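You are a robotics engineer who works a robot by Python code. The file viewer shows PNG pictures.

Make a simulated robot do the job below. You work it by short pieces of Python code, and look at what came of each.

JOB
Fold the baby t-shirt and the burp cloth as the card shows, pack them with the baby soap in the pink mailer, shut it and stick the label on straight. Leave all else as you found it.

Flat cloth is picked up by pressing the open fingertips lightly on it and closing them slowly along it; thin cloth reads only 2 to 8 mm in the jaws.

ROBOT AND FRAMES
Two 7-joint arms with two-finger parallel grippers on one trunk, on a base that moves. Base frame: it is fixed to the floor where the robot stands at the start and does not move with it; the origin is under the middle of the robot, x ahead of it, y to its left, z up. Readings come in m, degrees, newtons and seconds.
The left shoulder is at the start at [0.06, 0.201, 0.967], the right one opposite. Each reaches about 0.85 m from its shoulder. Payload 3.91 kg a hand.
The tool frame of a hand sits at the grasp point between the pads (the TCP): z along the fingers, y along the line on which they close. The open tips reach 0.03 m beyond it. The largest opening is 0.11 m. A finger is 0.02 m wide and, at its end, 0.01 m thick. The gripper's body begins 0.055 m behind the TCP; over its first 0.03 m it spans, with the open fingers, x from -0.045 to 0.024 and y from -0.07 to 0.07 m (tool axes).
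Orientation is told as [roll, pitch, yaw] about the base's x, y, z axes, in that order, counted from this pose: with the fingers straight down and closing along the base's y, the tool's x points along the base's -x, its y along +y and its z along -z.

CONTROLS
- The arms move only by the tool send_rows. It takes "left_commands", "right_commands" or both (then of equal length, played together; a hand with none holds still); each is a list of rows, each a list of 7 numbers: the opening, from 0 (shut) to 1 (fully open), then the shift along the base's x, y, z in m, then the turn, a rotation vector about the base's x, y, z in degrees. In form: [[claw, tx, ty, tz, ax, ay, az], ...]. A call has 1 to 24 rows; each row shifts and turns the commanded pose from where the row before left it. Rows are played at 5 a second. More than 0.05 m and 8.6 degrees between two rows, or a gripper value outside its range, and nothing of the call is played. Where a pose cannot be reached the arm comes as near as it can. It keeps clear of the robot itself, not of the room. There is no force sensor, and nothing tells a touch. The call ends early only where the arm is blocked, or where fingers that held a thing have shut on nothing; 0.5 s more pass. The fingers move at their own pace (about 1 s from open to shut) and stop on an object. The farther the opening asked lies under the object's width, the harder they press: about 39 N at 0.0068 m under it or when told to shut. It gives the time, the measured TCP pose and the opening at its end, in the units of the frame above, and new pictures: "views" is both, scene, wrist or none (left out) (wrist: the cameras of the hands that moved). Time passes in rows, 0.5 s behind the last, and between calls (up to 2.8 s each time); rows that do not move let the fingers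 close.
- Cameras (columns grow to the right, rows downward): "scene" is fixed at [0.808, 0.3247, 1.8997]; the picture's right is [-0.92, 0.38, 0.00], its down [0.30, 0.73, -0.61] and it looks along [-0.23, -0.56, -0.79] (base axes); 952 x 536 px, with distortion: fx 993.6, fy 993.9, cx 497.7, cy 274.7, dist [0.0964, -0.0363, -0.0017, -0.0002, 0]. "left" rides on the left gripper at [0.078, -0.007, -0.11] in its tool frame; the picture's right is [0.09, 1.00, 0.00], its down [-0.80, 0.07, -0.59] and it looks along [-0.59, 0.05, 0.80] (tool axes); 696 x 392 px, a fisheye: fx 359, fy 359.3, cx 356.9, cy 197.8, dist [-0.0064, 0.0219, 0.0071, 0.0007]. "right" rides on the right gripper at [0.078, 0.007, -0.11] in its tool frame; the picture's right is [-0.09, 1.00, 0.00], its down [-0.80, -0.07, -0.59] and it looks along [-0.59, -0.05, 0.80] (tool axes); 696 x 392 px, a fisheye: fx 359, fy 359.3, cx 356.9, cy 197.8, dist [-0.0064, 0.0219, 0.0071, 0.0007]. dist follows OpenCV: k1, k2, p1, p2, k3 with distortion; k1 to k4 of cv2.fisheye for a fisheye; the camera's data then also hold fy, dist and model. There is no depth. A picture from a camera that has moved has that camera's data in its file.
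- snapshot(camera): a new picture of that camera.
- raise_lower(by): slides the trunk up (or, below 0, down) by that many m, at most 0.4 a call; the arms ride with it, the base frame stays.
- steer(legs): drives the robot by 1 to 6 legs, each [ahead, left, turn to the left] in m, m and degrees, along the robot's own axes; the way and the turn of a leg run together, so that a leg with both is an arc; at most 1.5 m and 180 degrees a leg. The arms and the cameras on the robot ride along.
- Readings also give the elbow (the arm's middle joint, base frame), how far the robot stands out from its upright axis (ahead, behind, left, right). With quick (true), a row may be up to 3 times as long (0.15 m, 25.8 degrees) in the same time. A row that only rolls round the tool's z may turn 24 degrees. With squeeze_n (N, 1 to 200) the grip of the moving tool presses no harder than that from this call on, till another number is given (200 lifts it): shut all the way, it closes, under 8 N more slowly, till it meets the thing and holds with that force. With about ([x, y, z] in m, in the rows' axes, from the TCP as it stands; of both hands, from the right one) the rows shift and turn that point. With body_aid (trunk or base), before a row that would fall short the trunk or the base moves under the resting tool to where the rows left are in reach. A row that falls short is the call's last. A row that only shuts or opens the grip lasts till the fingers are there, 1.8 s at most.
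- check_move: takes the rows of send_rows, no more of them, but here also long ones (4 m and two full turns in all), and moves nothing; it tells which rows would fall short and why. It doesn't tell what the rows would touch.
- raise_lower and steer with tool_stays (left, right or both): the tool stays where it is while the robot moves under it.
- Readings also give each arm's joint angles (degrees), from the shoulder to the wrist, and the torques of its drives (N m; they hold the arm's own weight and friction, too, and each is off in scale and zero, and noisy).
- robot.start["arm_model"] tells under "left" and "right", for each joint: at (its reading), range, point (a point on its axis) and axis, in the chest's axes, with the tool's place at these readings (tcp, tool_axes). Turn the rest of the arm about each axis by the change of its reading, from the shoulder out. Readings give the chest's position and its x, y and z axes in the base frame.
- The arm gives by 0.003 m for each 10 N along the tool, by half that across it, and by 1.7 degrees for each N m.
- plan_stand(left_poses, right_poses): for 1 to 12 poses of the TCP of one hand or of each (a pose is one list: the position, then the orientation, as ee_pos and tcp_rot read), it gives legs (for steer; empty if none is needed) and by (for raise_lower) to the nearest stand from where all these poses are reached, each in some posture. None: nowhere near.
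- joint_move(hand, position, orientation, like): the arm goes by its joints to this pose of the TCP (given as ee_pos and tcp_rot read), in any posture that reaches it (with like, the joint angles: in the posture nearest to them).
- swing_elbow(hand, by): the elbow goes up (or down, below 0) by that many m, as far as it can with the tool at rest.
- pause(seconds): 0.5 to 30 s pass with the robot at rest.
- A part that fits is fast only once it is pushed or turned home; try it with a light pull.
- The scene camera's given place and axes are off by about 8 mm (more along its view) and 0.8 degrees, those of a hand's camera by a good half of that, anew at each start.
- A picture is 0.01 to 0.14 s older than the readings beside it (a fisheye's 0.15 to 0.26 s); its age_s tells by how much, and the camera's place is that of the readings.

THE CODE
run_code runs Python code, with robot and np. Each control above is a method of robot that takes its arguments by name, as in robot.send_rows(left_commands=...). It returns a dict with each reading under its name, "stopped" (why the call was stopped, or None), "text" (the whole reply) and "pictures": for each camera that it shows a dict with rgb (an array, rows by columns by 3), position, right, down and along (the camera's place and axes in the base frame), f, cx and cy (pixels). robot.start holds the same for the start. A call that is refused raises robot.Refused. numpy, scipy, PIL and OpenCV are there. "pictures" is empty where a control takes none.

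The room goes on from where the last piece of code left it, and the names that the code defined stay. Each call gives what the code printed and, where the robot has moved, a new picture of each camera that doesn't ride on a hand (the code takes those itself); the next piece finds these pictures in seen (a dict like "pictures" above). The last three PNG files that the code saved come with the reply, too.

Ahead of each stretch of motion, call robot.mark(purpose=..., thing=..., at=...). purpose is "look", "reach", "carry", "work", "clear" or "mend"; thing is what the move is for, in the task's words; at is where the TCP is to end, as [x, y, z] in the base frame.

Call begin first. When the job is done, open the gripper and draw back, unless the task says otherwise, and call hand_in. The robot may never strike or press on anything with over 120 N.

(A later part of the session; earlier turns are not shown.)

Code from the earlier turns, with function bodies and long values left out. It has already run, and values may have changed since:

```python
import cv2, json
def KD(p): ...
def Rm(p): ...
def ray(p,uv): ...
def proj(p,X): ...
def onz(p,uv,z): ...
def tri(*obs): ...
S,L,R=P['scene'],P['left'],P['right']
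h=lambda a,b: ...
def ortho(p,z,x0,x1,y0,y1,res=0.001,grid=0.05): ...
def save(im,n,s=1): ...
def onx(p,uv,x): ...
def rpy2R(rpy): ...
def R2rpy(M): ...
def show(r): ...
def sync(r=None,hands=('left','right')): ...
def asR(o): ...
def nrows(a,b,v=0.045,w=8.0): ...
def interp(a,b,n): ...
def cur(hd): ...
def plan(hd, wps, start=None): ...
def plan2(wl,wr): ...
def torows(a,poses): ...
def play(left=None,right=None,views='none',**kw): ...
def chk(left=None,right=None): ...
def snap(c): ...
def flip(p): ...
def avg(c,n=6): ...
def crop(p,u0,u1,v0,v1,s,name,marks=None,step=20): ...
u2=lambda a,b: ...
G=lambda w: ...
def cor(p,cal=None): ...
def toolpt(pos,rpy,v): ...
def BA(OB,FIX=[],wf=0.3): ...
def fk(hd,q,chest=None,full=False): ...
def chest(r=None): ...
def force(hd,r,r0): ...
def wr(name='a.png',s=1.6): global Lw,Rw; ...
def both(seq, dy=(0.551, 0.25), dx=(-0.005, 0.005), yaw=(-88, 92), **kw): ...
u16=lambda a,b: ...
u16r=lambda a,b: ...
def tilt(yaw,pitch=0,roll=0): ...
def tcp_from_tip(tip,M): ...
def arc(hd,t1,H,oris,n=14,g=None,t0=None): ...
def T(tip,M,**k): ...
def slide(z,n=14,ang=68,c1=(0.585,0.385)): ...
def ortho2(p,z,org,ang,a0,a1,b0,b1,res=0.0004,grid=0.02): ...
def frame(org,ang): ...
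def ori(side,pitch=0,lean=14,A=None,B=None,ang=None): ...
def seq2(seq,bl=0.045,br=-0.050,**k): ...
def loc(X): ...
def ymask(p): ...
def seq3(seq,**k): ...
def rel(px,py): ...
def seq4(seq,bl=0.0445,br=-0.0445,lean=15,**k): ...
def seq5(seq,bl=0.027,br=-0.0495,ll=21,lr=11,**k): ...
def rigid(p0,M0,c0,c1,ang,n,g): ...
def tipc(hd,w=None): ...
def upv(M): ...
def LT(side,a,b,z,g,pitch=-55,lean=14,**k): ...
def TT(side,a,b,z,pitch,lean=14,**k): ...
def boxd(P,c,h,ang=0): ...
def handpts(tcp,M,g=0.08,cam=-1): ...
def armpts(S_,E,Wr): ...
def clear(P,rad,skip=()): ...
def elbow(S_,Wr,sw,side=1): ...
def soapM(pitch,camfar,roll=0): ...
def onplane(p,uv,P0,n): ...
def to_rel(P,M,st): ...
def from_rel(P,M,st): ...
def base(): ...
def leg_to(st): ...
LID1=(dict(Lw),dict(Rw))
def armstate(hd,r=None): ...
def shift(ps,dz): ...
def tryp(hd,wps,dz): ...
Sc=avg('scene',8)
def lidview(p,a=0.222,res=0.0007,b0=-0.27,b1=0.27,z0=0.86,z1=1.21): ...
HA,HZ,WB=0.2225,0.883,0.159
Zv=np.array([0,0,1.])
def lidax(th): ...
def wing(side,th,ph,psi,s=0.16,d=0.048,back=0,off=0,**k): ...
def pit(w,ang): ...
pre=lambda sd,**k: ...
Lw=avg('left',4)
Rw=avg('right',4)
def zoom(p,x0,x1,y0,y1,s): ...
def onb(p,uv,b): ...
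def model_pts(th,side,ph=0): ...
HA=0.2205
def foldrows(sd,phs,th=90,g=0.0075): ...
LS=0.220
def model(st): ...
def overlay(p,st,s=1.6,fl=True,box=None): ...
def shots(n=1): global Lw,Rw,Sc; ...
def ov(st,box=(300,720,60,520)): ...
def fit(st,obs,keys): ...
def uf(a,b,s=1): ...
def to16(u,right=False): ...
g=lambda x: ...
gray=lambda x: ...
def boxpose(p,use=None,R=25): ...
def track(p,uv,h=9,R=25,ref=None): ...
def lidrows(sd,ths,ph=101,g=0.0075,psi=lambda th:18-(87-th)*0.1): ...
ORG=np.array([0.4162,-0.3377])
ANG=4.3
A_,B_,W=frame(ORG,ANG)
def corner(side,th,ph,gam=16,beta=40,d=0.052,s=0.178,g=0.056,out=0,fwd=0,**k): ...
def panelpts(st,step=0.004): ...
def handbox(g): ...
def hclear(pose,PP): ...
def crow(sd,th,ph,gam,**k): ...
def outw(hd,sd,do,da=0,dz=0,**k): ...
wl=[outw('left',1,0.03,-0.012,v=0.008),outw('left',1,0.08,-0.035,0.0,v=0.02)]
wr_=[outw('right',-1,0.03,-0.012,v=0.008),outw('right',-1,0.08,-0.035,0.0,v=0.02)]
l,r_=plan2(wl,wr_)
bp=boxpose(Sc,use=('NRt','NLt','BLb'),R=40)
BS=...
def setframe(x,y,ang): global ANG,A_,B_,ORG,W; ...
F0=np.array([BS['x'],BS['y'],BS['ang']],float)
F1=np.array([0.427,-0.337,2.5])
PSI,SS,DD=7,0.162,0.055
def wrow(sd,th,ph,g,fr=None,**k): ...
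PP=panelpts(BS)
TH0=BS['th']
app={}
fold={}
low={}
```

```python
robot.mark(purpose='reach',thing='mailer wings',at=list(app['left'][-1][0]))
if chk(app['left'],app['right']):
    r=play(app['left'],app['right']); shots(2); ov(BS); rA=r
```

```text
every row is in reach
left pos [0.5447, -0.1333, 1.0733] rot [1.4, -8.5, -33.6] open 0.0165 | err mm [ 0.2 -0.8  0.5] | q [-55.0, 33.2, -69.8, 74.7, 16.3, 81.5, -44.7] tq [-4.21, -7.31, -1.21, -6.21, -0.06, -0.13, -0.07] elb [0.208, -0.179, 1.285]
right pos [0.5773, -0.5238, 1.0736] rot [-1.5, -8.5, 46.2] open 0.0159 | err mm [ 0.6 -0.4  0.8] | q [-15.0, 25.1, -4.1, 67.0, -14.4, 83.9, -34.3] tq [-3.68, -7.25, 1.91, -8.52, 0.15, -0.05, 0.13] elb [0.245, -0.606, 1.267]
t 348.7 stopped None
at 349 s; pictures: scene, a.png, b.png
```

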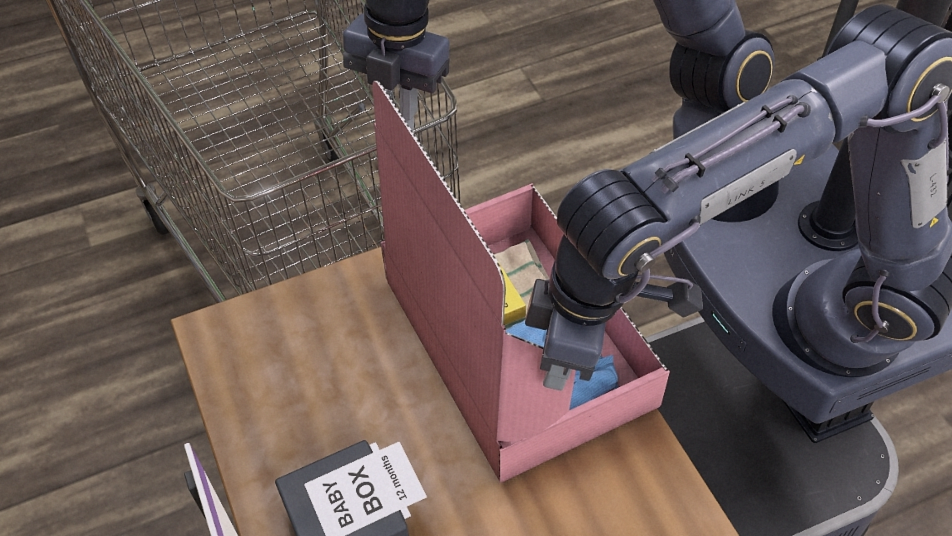

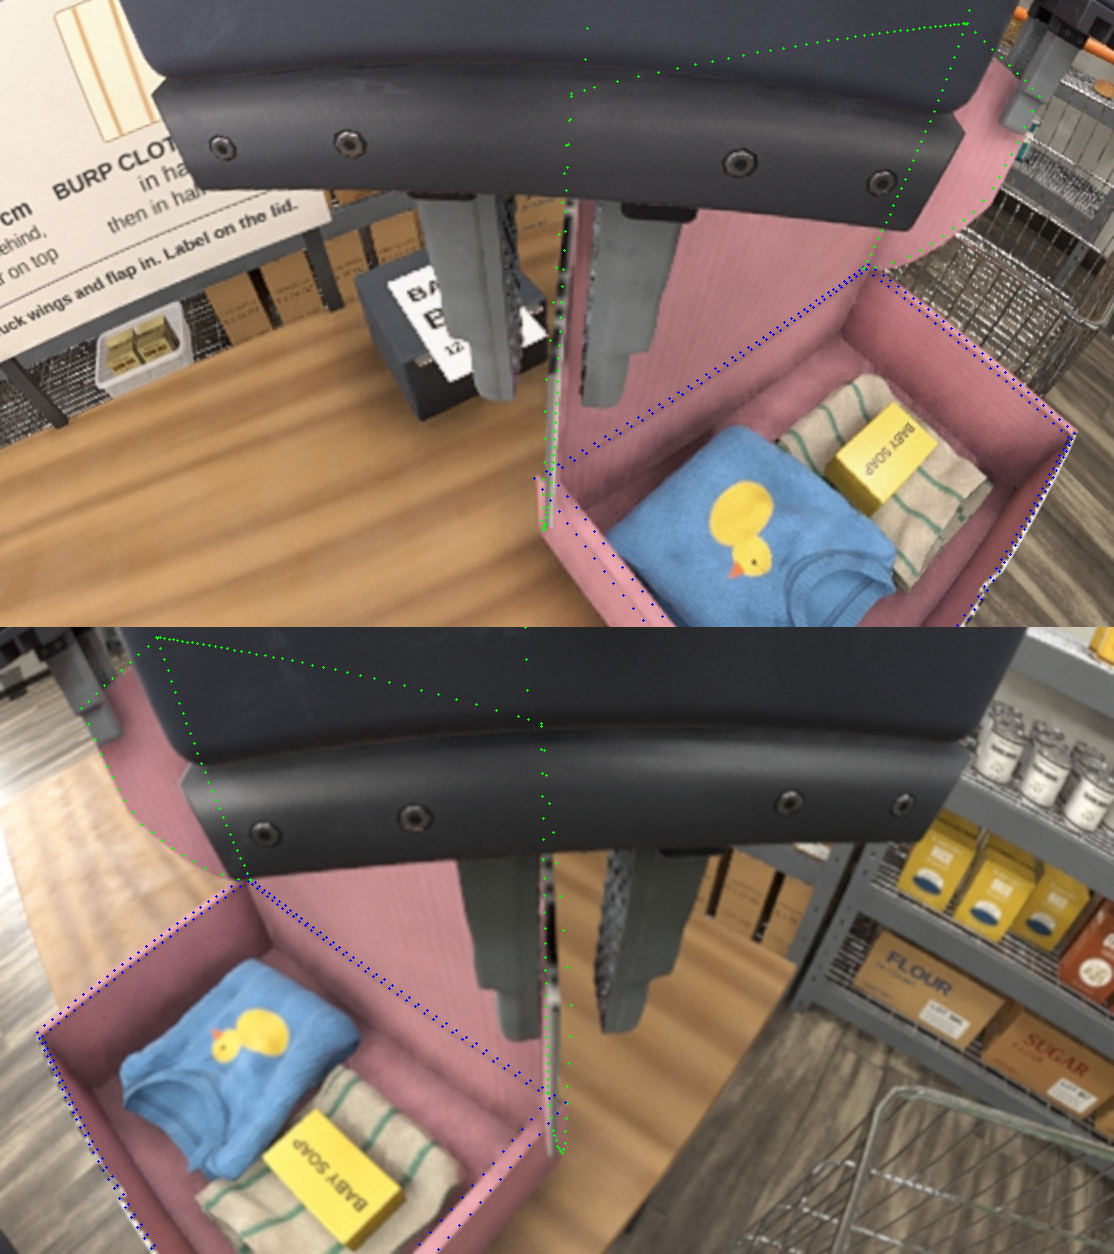

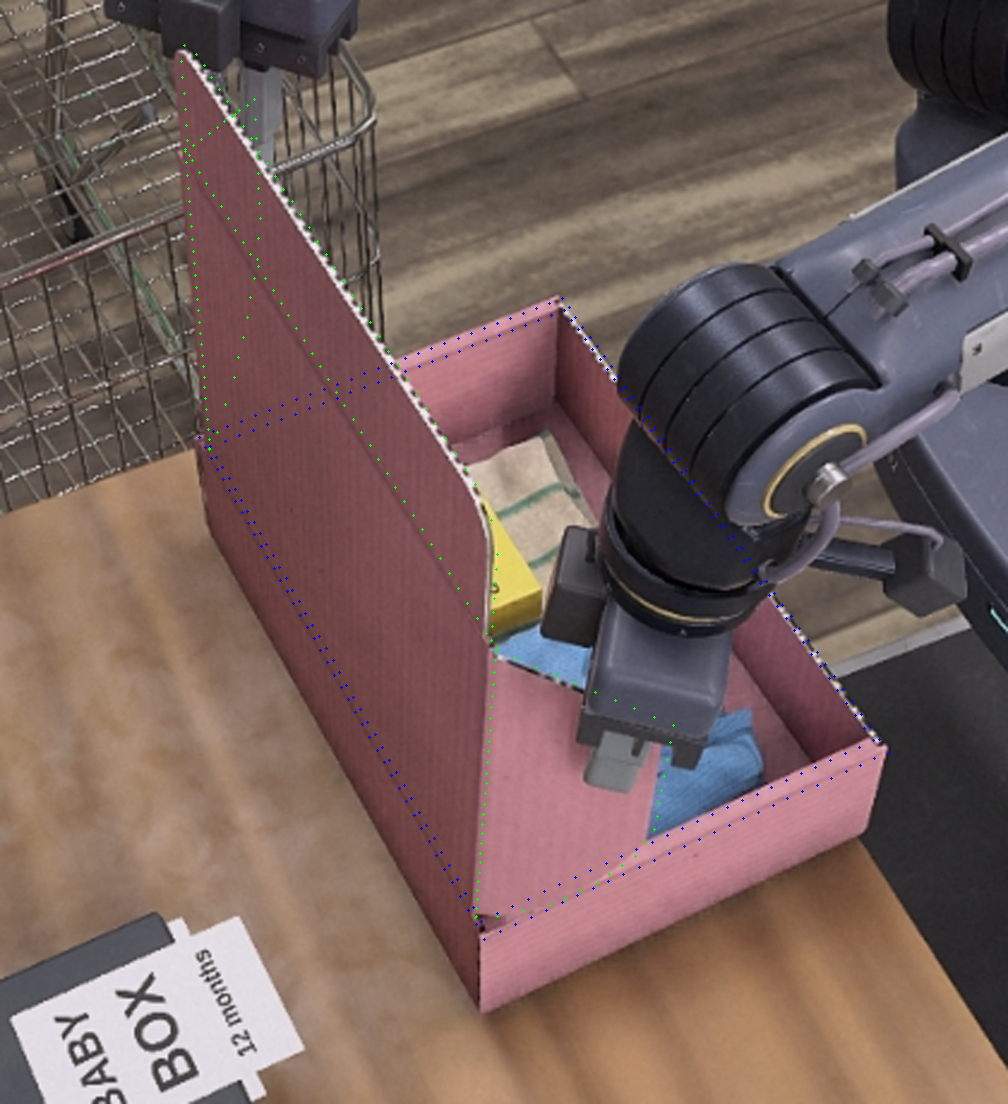

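```python
ph0={'left':52.5,'right':51.5}
cl={hd:[wrow(sd,TH0,ph0[hd],0.001)]*4 for hd,sd in(('left',1),('right',-1))}
r=play(cl['left'],cl['right']); rA=r
robot.mark(purpose='work',thing='mailer wings',at=list(fold['left'][-1][0]))
fold={hd:[wrow(sd,TH0,ph0[hd]+(97-ph0[hd])*t,0.001) for t in np.linspace(0,1,10)[1:]] for hd,sd in(('left',1),('right',-1))}
if 0.0012<r['left_opening']<0.005 and 0.0012<r['right_opening']<0.005:
    r=play(fold['left'],fold['right']); shots(2); BS.update(wl=97,wr=97); ov(BS); boxpose(Sc,use=('NRt','NLt','BLb'),R=40)
```

```text
left pos [0.5447, -0.1349, 1.0736] rot [1.3, -8.7, -33.3] open 0.0022 | err mm [ 0.6 -1.8  0.9] | q [-55.2, 33.2, -69.8, 74.8, 16.4, 81.3, -44.3] tq [-2.27, -7.77, -1.89, -6.58, -0.48, -0.17, 0.05] elb [0.207, -0.179, 1.285]
right pos [0.5748, -0.5207, 1.0736] rot [-1.4, -8.9, 43.4] open 0.0022 | err mm [0.4 0.4 0.8] | q [-15.7, 24.5, -4.5, 68.1, -14.4, 83.0, -31.1] tq [-2.19, -6.76, 0.55, -8.67, -0.33, 0.16, 0.23] elb [0.241, -0.605, 1.269]
t 349.6 stopped None
left pos [0.5359, -0.1779, 1.0731] rot [-0.2, -9.2, 11.4] open 0.0022 | err mm [ 0.2 -1.2  0.8] | q [-66.0, 43.0, -83.0, 77.1, 23.4, 81.7, -0.3] tq [-1.87, -7.27, -2.72, -5.49, -0.45, 0.04, 0.14] elb [0.196, -0.246, 1.271]
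right pos [0.5598, -0.4785, 1.0731] rot [0.2, -9.4, -2.3] open 0.0022 | err mm [1.  0.  0.8] | q [-28.4, 24.4, -11.7, 72.6, -17.6, 80.7, 21.5] tq [-2.02, -5.73, 0.03, -8.96, -0.2, -0.13, 0.39] elb [0.229, -0.579, 1.279]
t 351.8 stopped None
NRt [16.  -6.9] 0.98 | NLt [ 28.2 -12.9] 0.96 | NLb [ 28.  -13.6] 0.97 | BLb [33.  -7.7] 0.97 | BRb [18.1 -6.4] 0.98 | 
 [ 0.3938 -0.3377  4.3597] [ 0.1  0.4 -0.1 -0.3 -0.1  0. ]
at 352 s; pictures: scene, a.png, b.png
```

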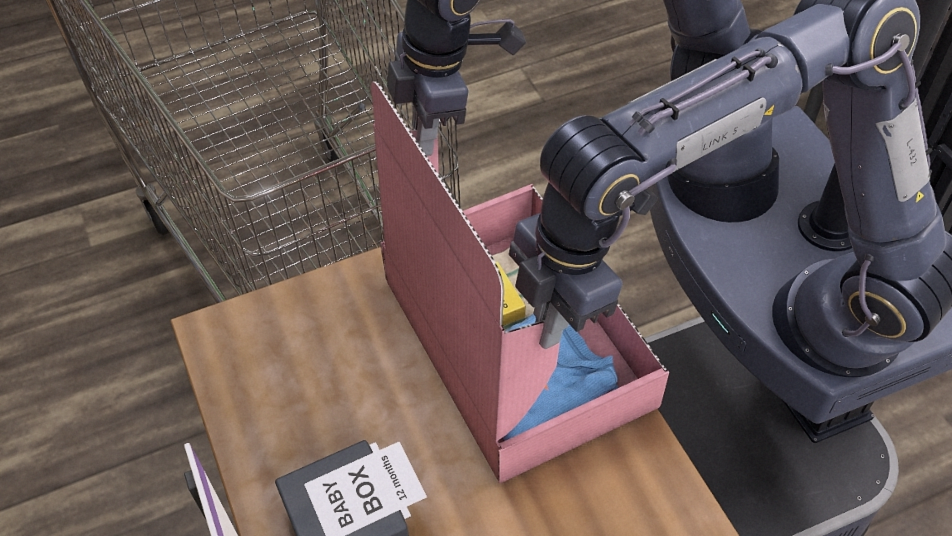

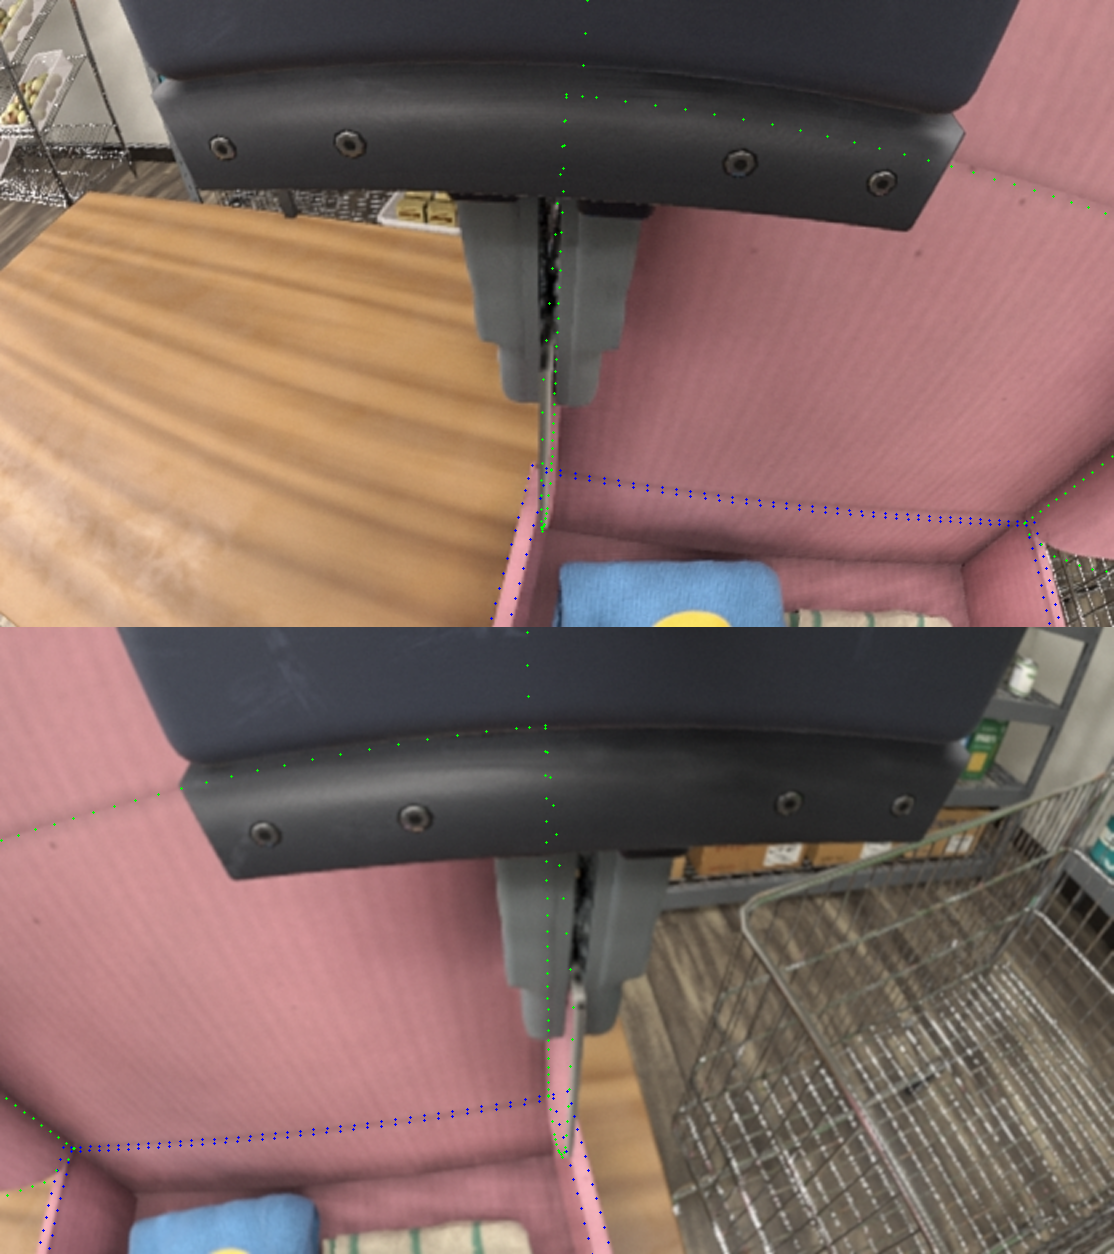

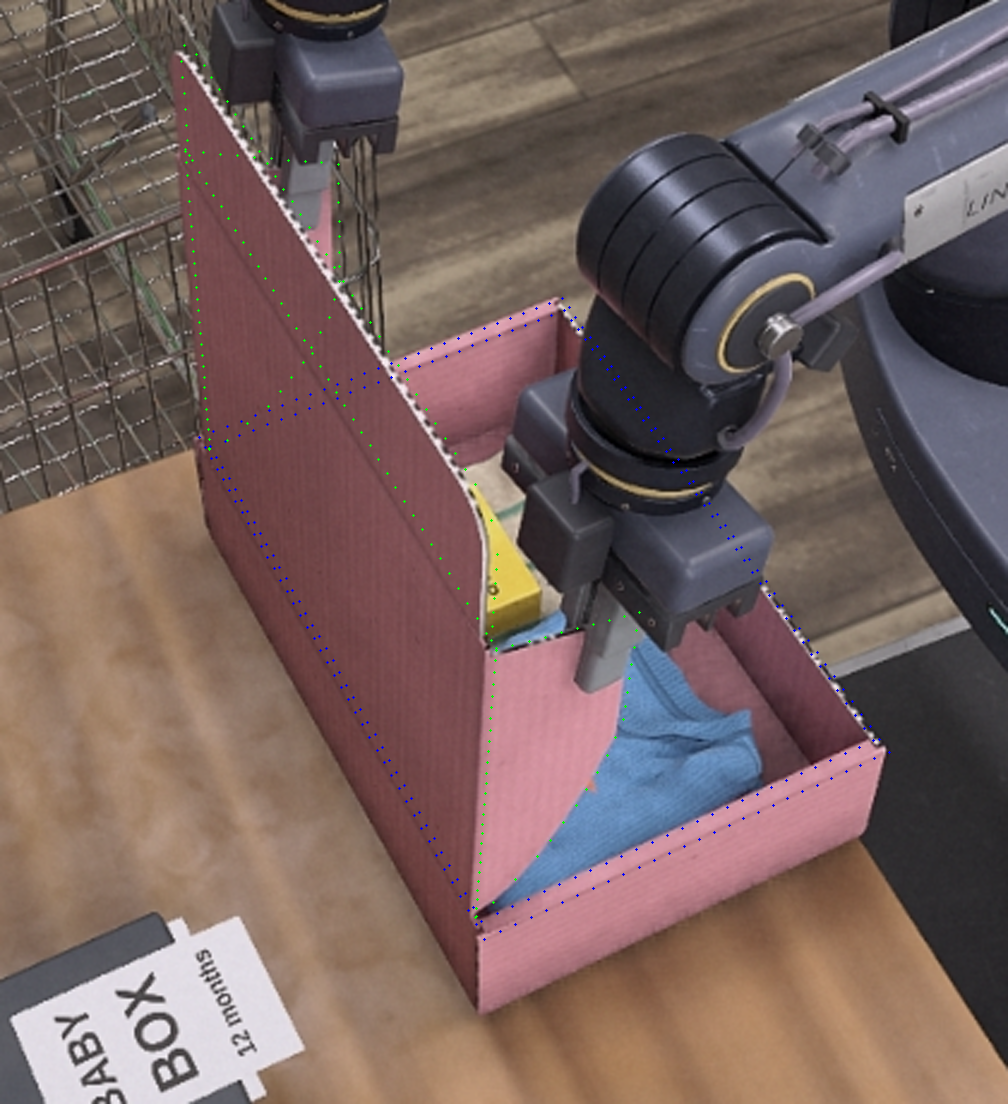

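```python
ts=np.r_[0.03,np.linspace(0,1,15)[1:]]
low={hd:[wrow(sd,TH0+(32-TH0)*t,97,0.001,fr=F0+(F1-F0)*t) for t in ts] for hd,sd in(('left',1),('right',-1))}
robot.mark(purpose='work',thing='mailer lid',at=list(low['left'][-1][0]))
if chk(low['left'],low['right']):
    r=play(low['left'][:6],low['right'][:6]); shots(); t=ts[5]; f=F0+(F1-F0)*t; BS.update(x=f[0],y=f[1],ang=f[2],th=TH0+(32-TH0)*t); ov(BS); boxpose(Sc,use=('NRt','NLb','BLb'),R=40); print(f)
```

```text
every row is in reach
left pos [0.4895, -0.1825, 1.0398] rot [-2.9, -28.8, 11.5] open 0.0022 | err mm [ 0.1 -1.1  1.2] | q [-93.5, 39.1, -97.5, 106.8, 22.1, 48.8, -0.6] tq [-0.83, -3.5, -2.5, -5.89, -0.05, -0.41, 0.21] elb [0.089, -0.244, 1.286]
right pos [0.5099, -0.4833, 1.0401] rot [2.8, -29.1, -3.7] open 0.0022 | err mm [0.9 0.2 1.5] | q [-35.1, 7.0, -12.8, 104.6, -33.5, 51.4, 38.3] tq [-1.06, -2.98, 0.61, -8.41, -0.32, -0.33, 0.41] elb [0.141, -0.629, 1.29]
t 353.7 stopped None
NRt [24.8  0.3] 0.86 | NLt [18.6 -8.1] 0.95 | NLb [17. -8.] 0.97 | BLb [21.4 -4.2] 0.97 | BRb [10. -6.] 0.97 | 
 [ 0.3981 -0.3295  1.1861] [-2.9 -3.9  3.4  4.7 -0.7 -1.9]
[ 0.4052 -0.3385  3.7065]
at 354 s; pictures: scene, a.png, b.png
```

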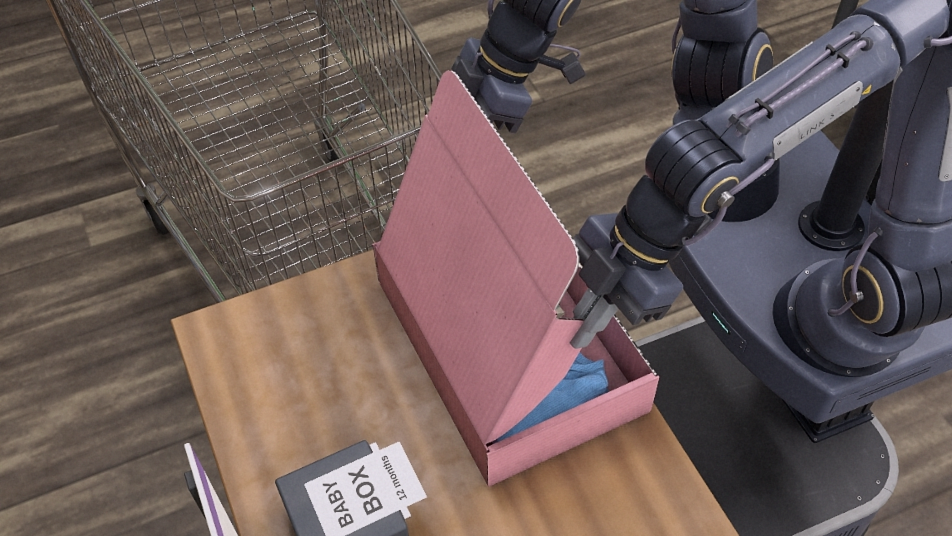

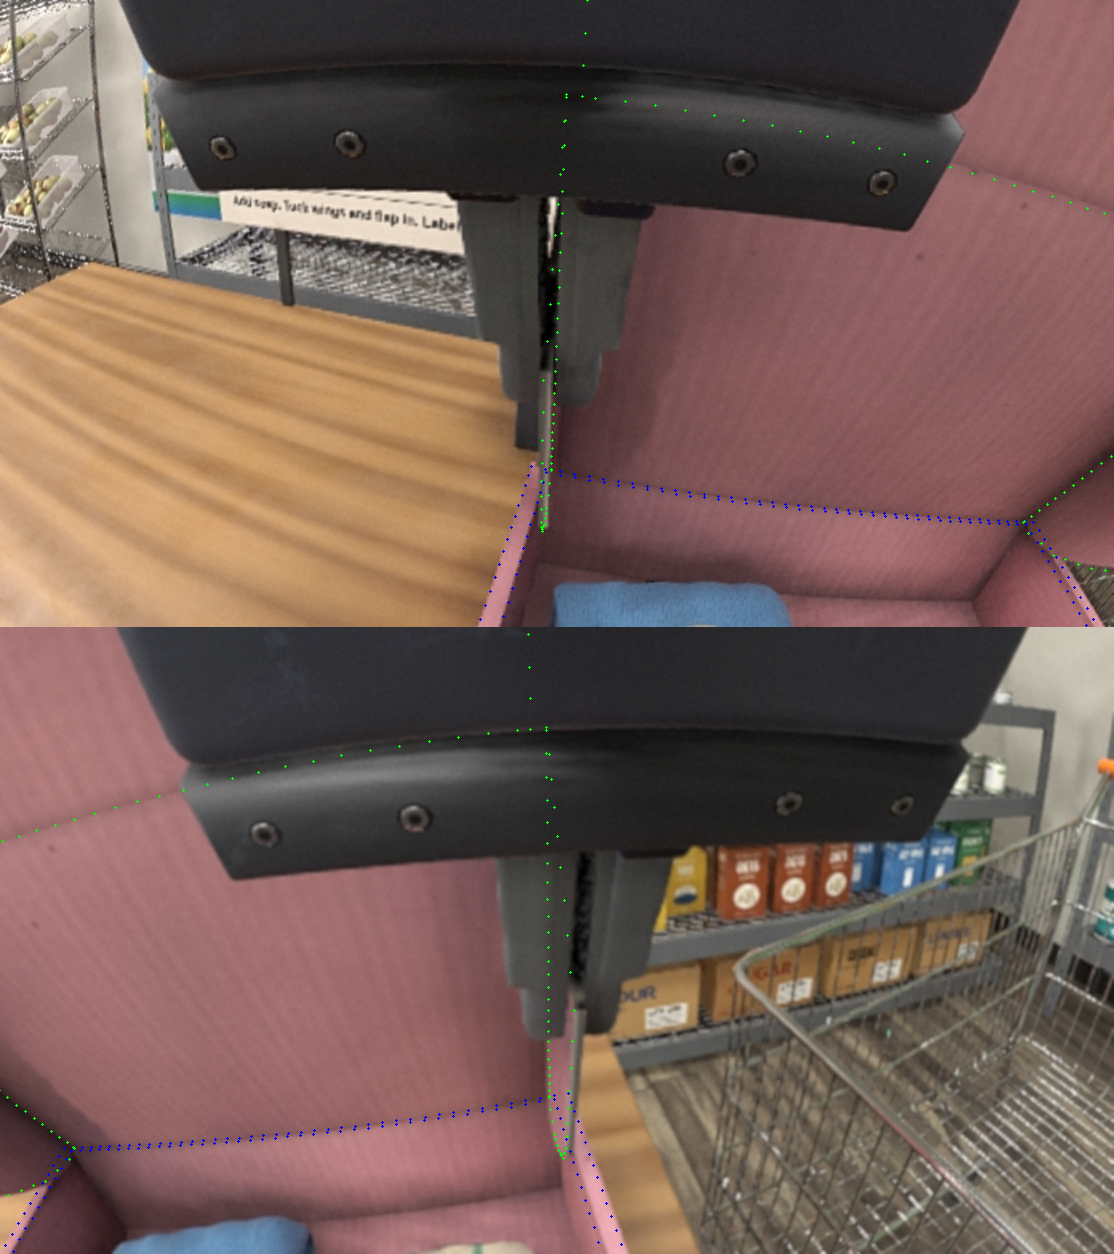

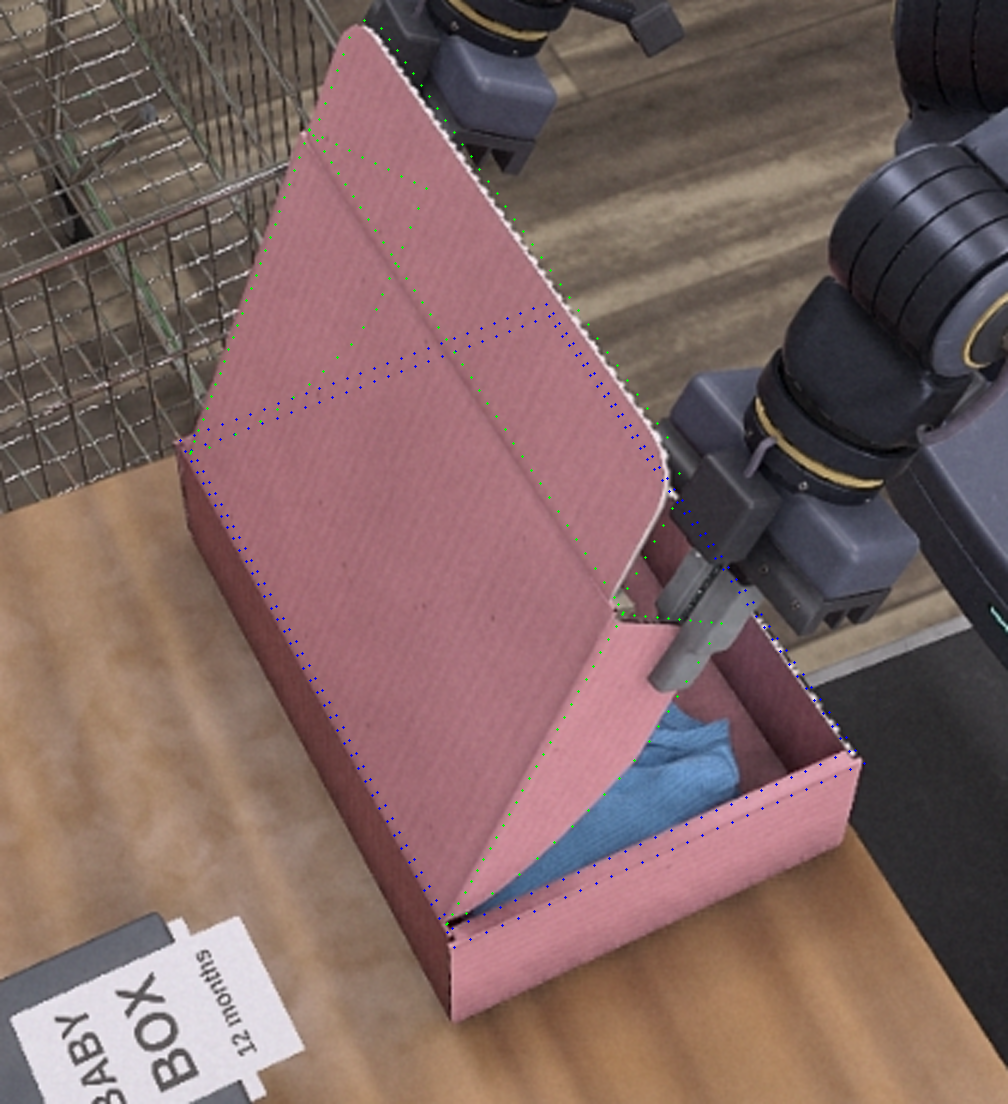

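```python
if chk(low['left'][6:],low['right'][6:]):
    r=play(low['left'][6:],low['right'][6:]); shots(2); BS.update(x=F1[0],y=F1[1],ang=F1[2],th=32); ov(BS,(330,750,60,520)); boxpose(Sc,use=('NLb','BLb','BRb'),R=30); print(F1)
```

```text
every row is in reach
left pos [0.4475, -0.1852, 0.9366] rot [-13.2, -64.5, 17.9] open 0.0022 | err mm [ 0.1 -0.6  1.3] | q [-86.4, 31.8, -69.1, 148.1, 23.7, -36.9, 5.7] tq [-0.47, -3.22, -0.94, -3.7, 0.24, -1.06, 0.17] elb [0.113, -0.203, 1.297]
right pos [0.4609, -0.4865, 0.9369] rot [12.9, -64.4, -12.6] open 0.0022 | err mm [0.3 0.5 1.6] | q [-32.0, 12.3, -13.1, 147.4, -146.9, 47.2, 154.6] tq [-0.15, -1.46, -0.05, -3.63, 0.2, 0.76, 0.37] elb [0.167, -0.614, 1.29]
t 355.9 stopped None
NRt [25.9 16.1] 0.53 | NLt [-0.7  0.6] 0.95 | NLb [-0.4 -0. ] 0.99 | BLb [-0.2  1.7] 0.99 | BRb [-3.   0.3] 0.97 | 
 [ 0.4283 -0.3356  2.4518] [-0.6 -0.2 -0.1 -0.6  0.8  1.2]
[ 0.427 -0.337  2.5  ]
at 356 s; pictures: scene, a.png, b.png
```

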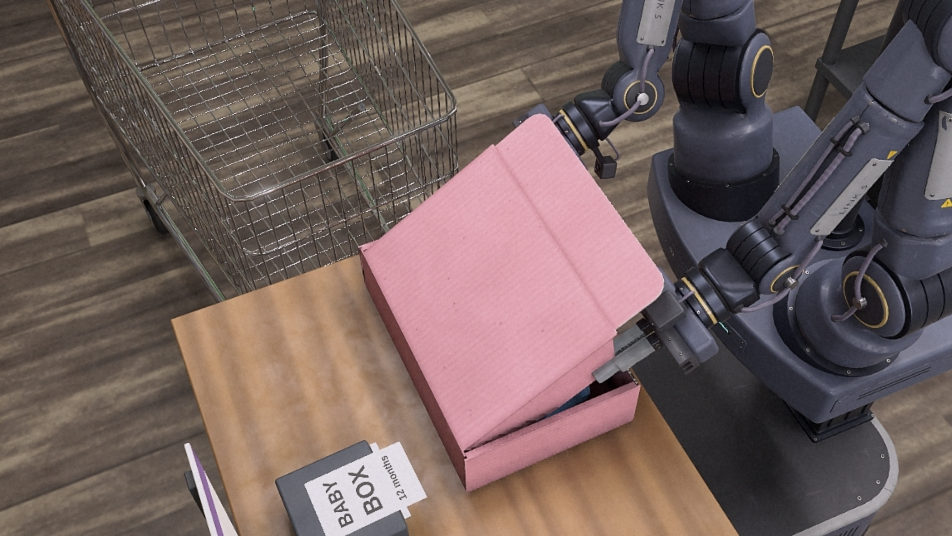

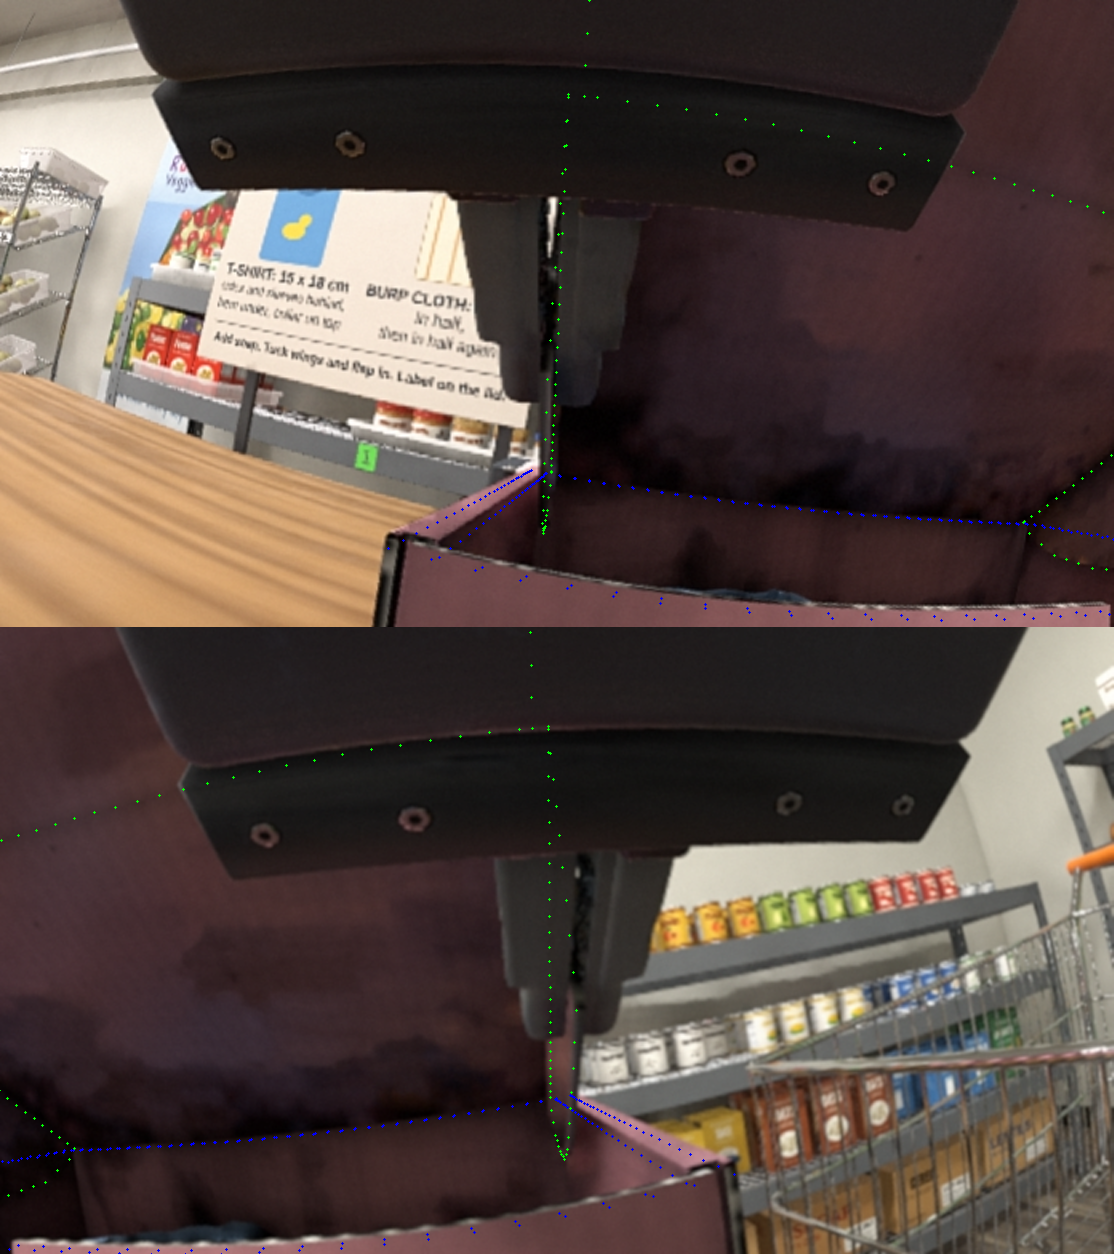

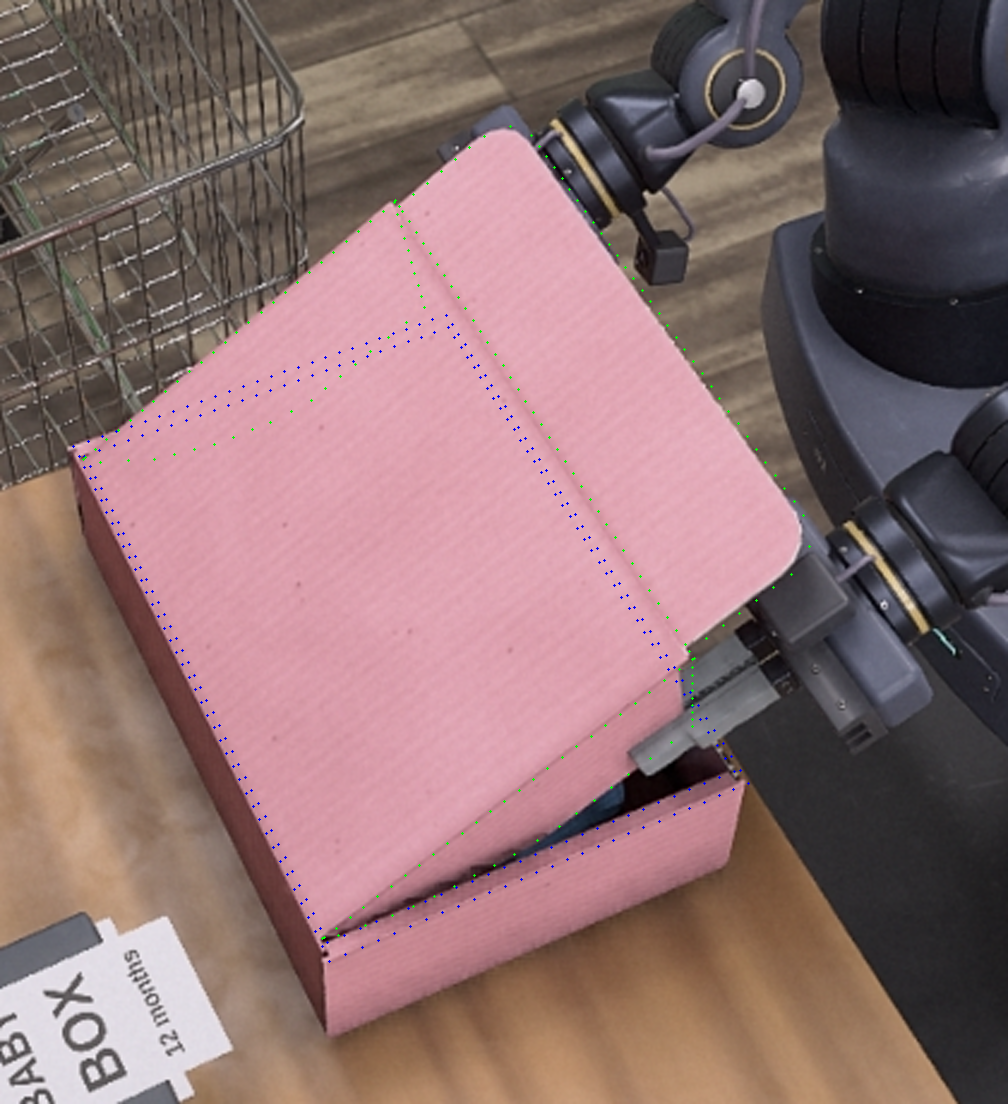

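```python
F1=np.array([0.4278,-0.3368,2.45]); setframe(*F1); F0=F1.copy(); BS.update(x=F1[0],y=F1[1],ang=F1[2],th=32,wl=90,wr=90)
def flapax(th,ph):
    sh,nh=lidax(th); p=np.radians(ph); return W(HA,0,HZ)+sh*LS, sh*np.cos(p)+nh*np.sin(p), -sh*np.sin(p)+nh*np.cos(p)
def fside(th,ph,cam=1,u=0.056,o=0.130,chi=0,**k):
    C,f,m=flapax(th,ph); c=np.radians(chi); z=B_*np.cos(c)-f*np.sin(c); x=cam*(f*np.cos(c)+B_*np.sin(c))
    return T(C+f*u-B_*o,np.c_[x,np.cross(z,x),z],**k)
PP=panelpts(BS)
for cam in(1,-1):
    p,M,g=cur('right')
    w=[dict(g=G(0.03),n=4),pit(dict(p=p-M[:,2]*0.05,o=M,v=0.018),5),dict(pit(dict(p=p-M[:,2]*0.05-B_*0.05,o=M),16),v=0.025),fside(32,0,cam,o=0.215,u=0.06,chi=15,g=G(0.04)),fside(32,0,cam,o=0.175,v=0.025),fside(32,0,cam,g=G(0.02),v=0.018)]
    a=plan('right',w); print(cam,len(a),[hclear(x,PP)[0] for x in a[3::2]])
    ps=a[3::3]+a[-1:]+[(x['p'],x['o'],0.1) for x in(fside(32,ph,cam) for ph in(30,60,92))]
    print(len(ps),robot.check_move(right_commands=torows(cur('right'),ps))['text'][:300])
    x=fside(32,92,cam); print(hclear((x['p'],x['o'],G(0.003)),panelpts(dict(BS,fl=92)))[3:8])
```

```text
1 28 [(0.0067, 'wr', 'f-b'), (0.0077, 'wr', 'f-'), (0.0123, 'wr', 'f+'), (0.0146, 'fl', 'body'), (0.0136, 'fl', 'body'), (0.0328, 'wr', 'f+'), (0.0357, 'fl', 'f+b'), (0.0347, 'fl', 'f+'), (0.0416, 'fl', 'f+'), (0.0551, 'fl', 'f+'), (0.0452, 'fl', 'f+'), (0.0177, 'fl', 'f+'), (0.01, 'fl', 'f+')]
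13 every row is in reach
[(0.0015, 'fl', 'f-'), (0.0015, 'fl', 'f-b'), (0.0102, 'wr', 'f-'), (0.0179, 'wr', 'f+b'), (0.0198, 'wr', 'f+')]
-1 31 [(0.0067, 'wr', 'f-b'), (0.0077, 'wr', 'f-'), (0.0123, 'wr', 'f+'), (0.0146, 'fl', 'body'), (0.0248, 'wr', 'f+'), (0.0314, 'wr', 'f+'), (0.0402, 'wr', 'f+'), (0.0416, 'fl', 'f+'), (0.0443, 'fl', 'f+'), (0.0482, 'fl', 'f+'), (0.0543, 'fl', 'f+'), (0.063, 'fl', 'f+'), (0.029, 'fl', 'f+'), (0.0133, 'fl', 'f+')]
14 every row is in reach
[(0.0015, 'fl', 'f-'), (0.0015, 'fl', 'f-b'), (0.0102, 'wr', 'f+'), (0.0179, 'wr', 'f-b'), (0.0198, 'wr', 'f-')]
at 356 s; pictures: scene
```

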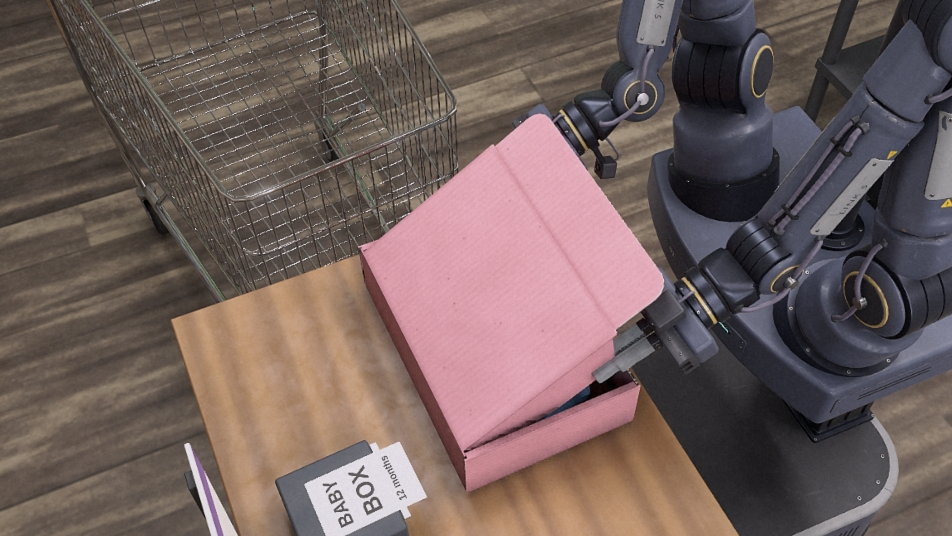

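```python
cam=1; p,M,g=cur('right')
w=[dict(g=G(0.03),n=3),pit(dict(p=p-M[:,2]*0.05,o=M,v=0.018),5),dict(pit(dict(p=p-M[:,2]*0.05-B_*0.055,o=M),14),v=0.025),fside(32,0,cam,o=0.215,u=0.06,chi=15,g=G(0.04)),fside(32,0,cam,o=0.172,v=0.025)]
a=plan('right',w)
robot.mark(purpose='reach',thing='mailer flap',at=list(a[-1][0]))
if chk(None,a):
    r=play(None,a); shots(2); ov(BS,(330,750,60,520)); boxpose(Sc,use=('NLb','BLb','BRb'),R=20)
```

```text
every row is in reach
left pos [0.4472, -0.1859, 0.9369] rot [-13.4, -64.3, 18.2] open 0.0022 | err mm [-0.2 -1.3  1.6] | q [-86.9, 31.6, -69.5, 148.0, 24.0, -36.4, 5.5] tq [-1.03, -2.82, -0.32, -3.38, -0.04, -0.39, 0.01] elb [0.111, -0.202, 1.297]
right pos [0.4245, -0.5402, 1.0306] rot [90.2, 32.1, 2.7] open 0.0394 | err mm [ 1.6 -1.   1.3] | q [-97.3, -59.5, -89.0, 105.8, 11.0, 69.4, 32.5] tq [-2.15, 9.7, 6.08, -1.84, 0.9, 0.13, 0.21] elb [0.146, -0.867, 1.028]
t 364.1 stopped None
NRt [  7.6 -14.1] 0.54 | NLt [-0.2  0.6] 0.95 | NLb [-0.3 -0.3] 0.98 | BLb [0.  1.6] 0.98 | BRb [-1.7  2.7] 0.97 | 
 [ 0.4282 -0.335   2.5783] [-0.   0.3  0.4  0.1 -0.4 -0.6]
at 364 s; pictures: scene, a.png, b.png
```

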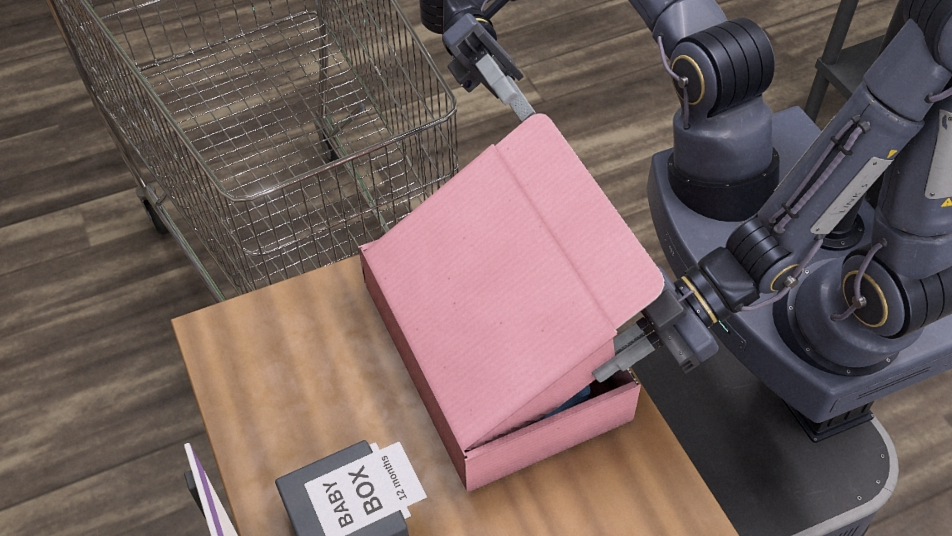

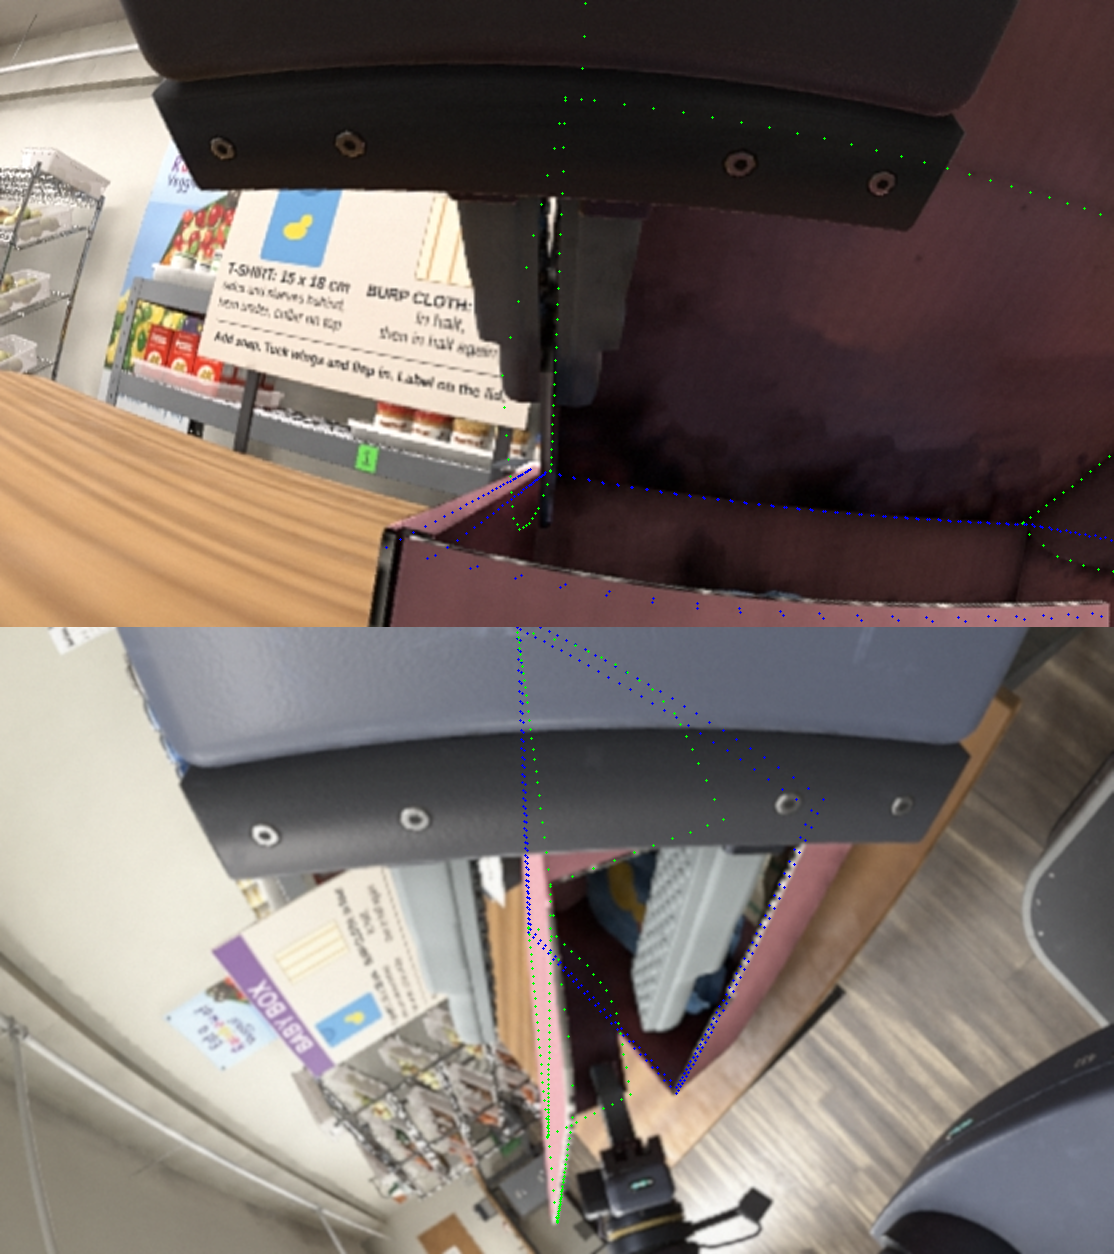

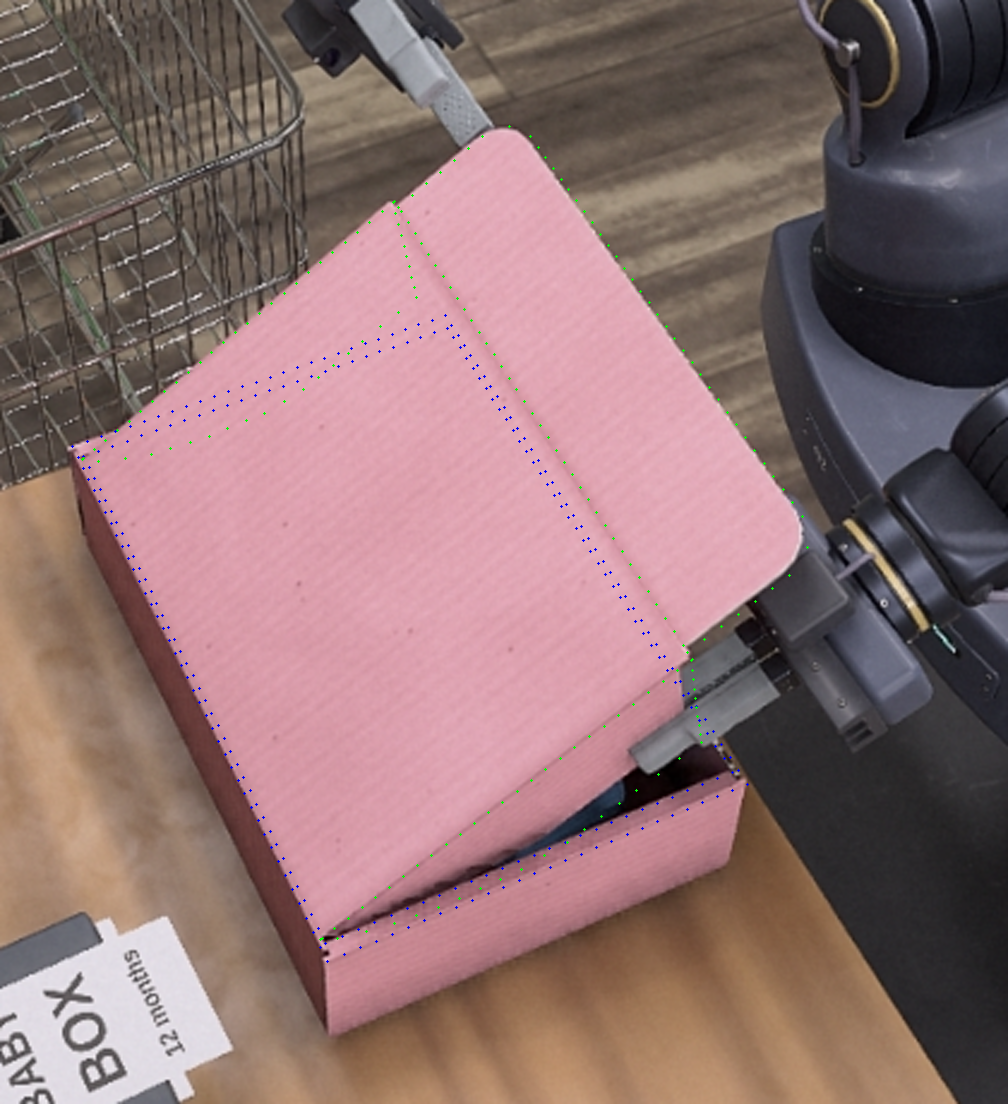

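```python
s0=cor(S); ims=[]
rimpx=[(150,95),(195,165),(222,195),(240,199),(340,163),(440,125),(456,108),(450,90),(400,15)]
for p in(LID1[0],LID1[1]):
    im=cv2.resize(np.ascontiguousarray(flip(p)),None,fx=1.6,fy=1.6,interpolation=cv2.INTER_CUBIC)
    for z,col in((0.835,(0,255,0)),(0.88,(255,0,0))):
        P=np.array([onz(s0,uv,z) for uv in rimpx[2:8]])
        for u in proj(cor(p),P): cv2.circle(im,tuple(int(v) for v in to16(u)),3,col,-1)
    ims.append(im)
save(np.vstack(ims),'a.png'); print(np.round([onz(s0,uv,0.835) for uv in rimpx],3))
```

```text
[[ 0.852 -0.937  0.835]
 [ 0.822 -0.768  0.835]
 [ 0.8   -0.697  0.835]
 [ 0.779 -0.68   0.835]
 [ 0.628 -0.693  0.835]
 [ 0.466 -0.711  0.835]
 [ 0.431 -0.736  0.835]
 [ 0.425 -0.776  0.835]
 [ 0.437 -0.975  0.835]]
at 364 s; pictures: a.png
```

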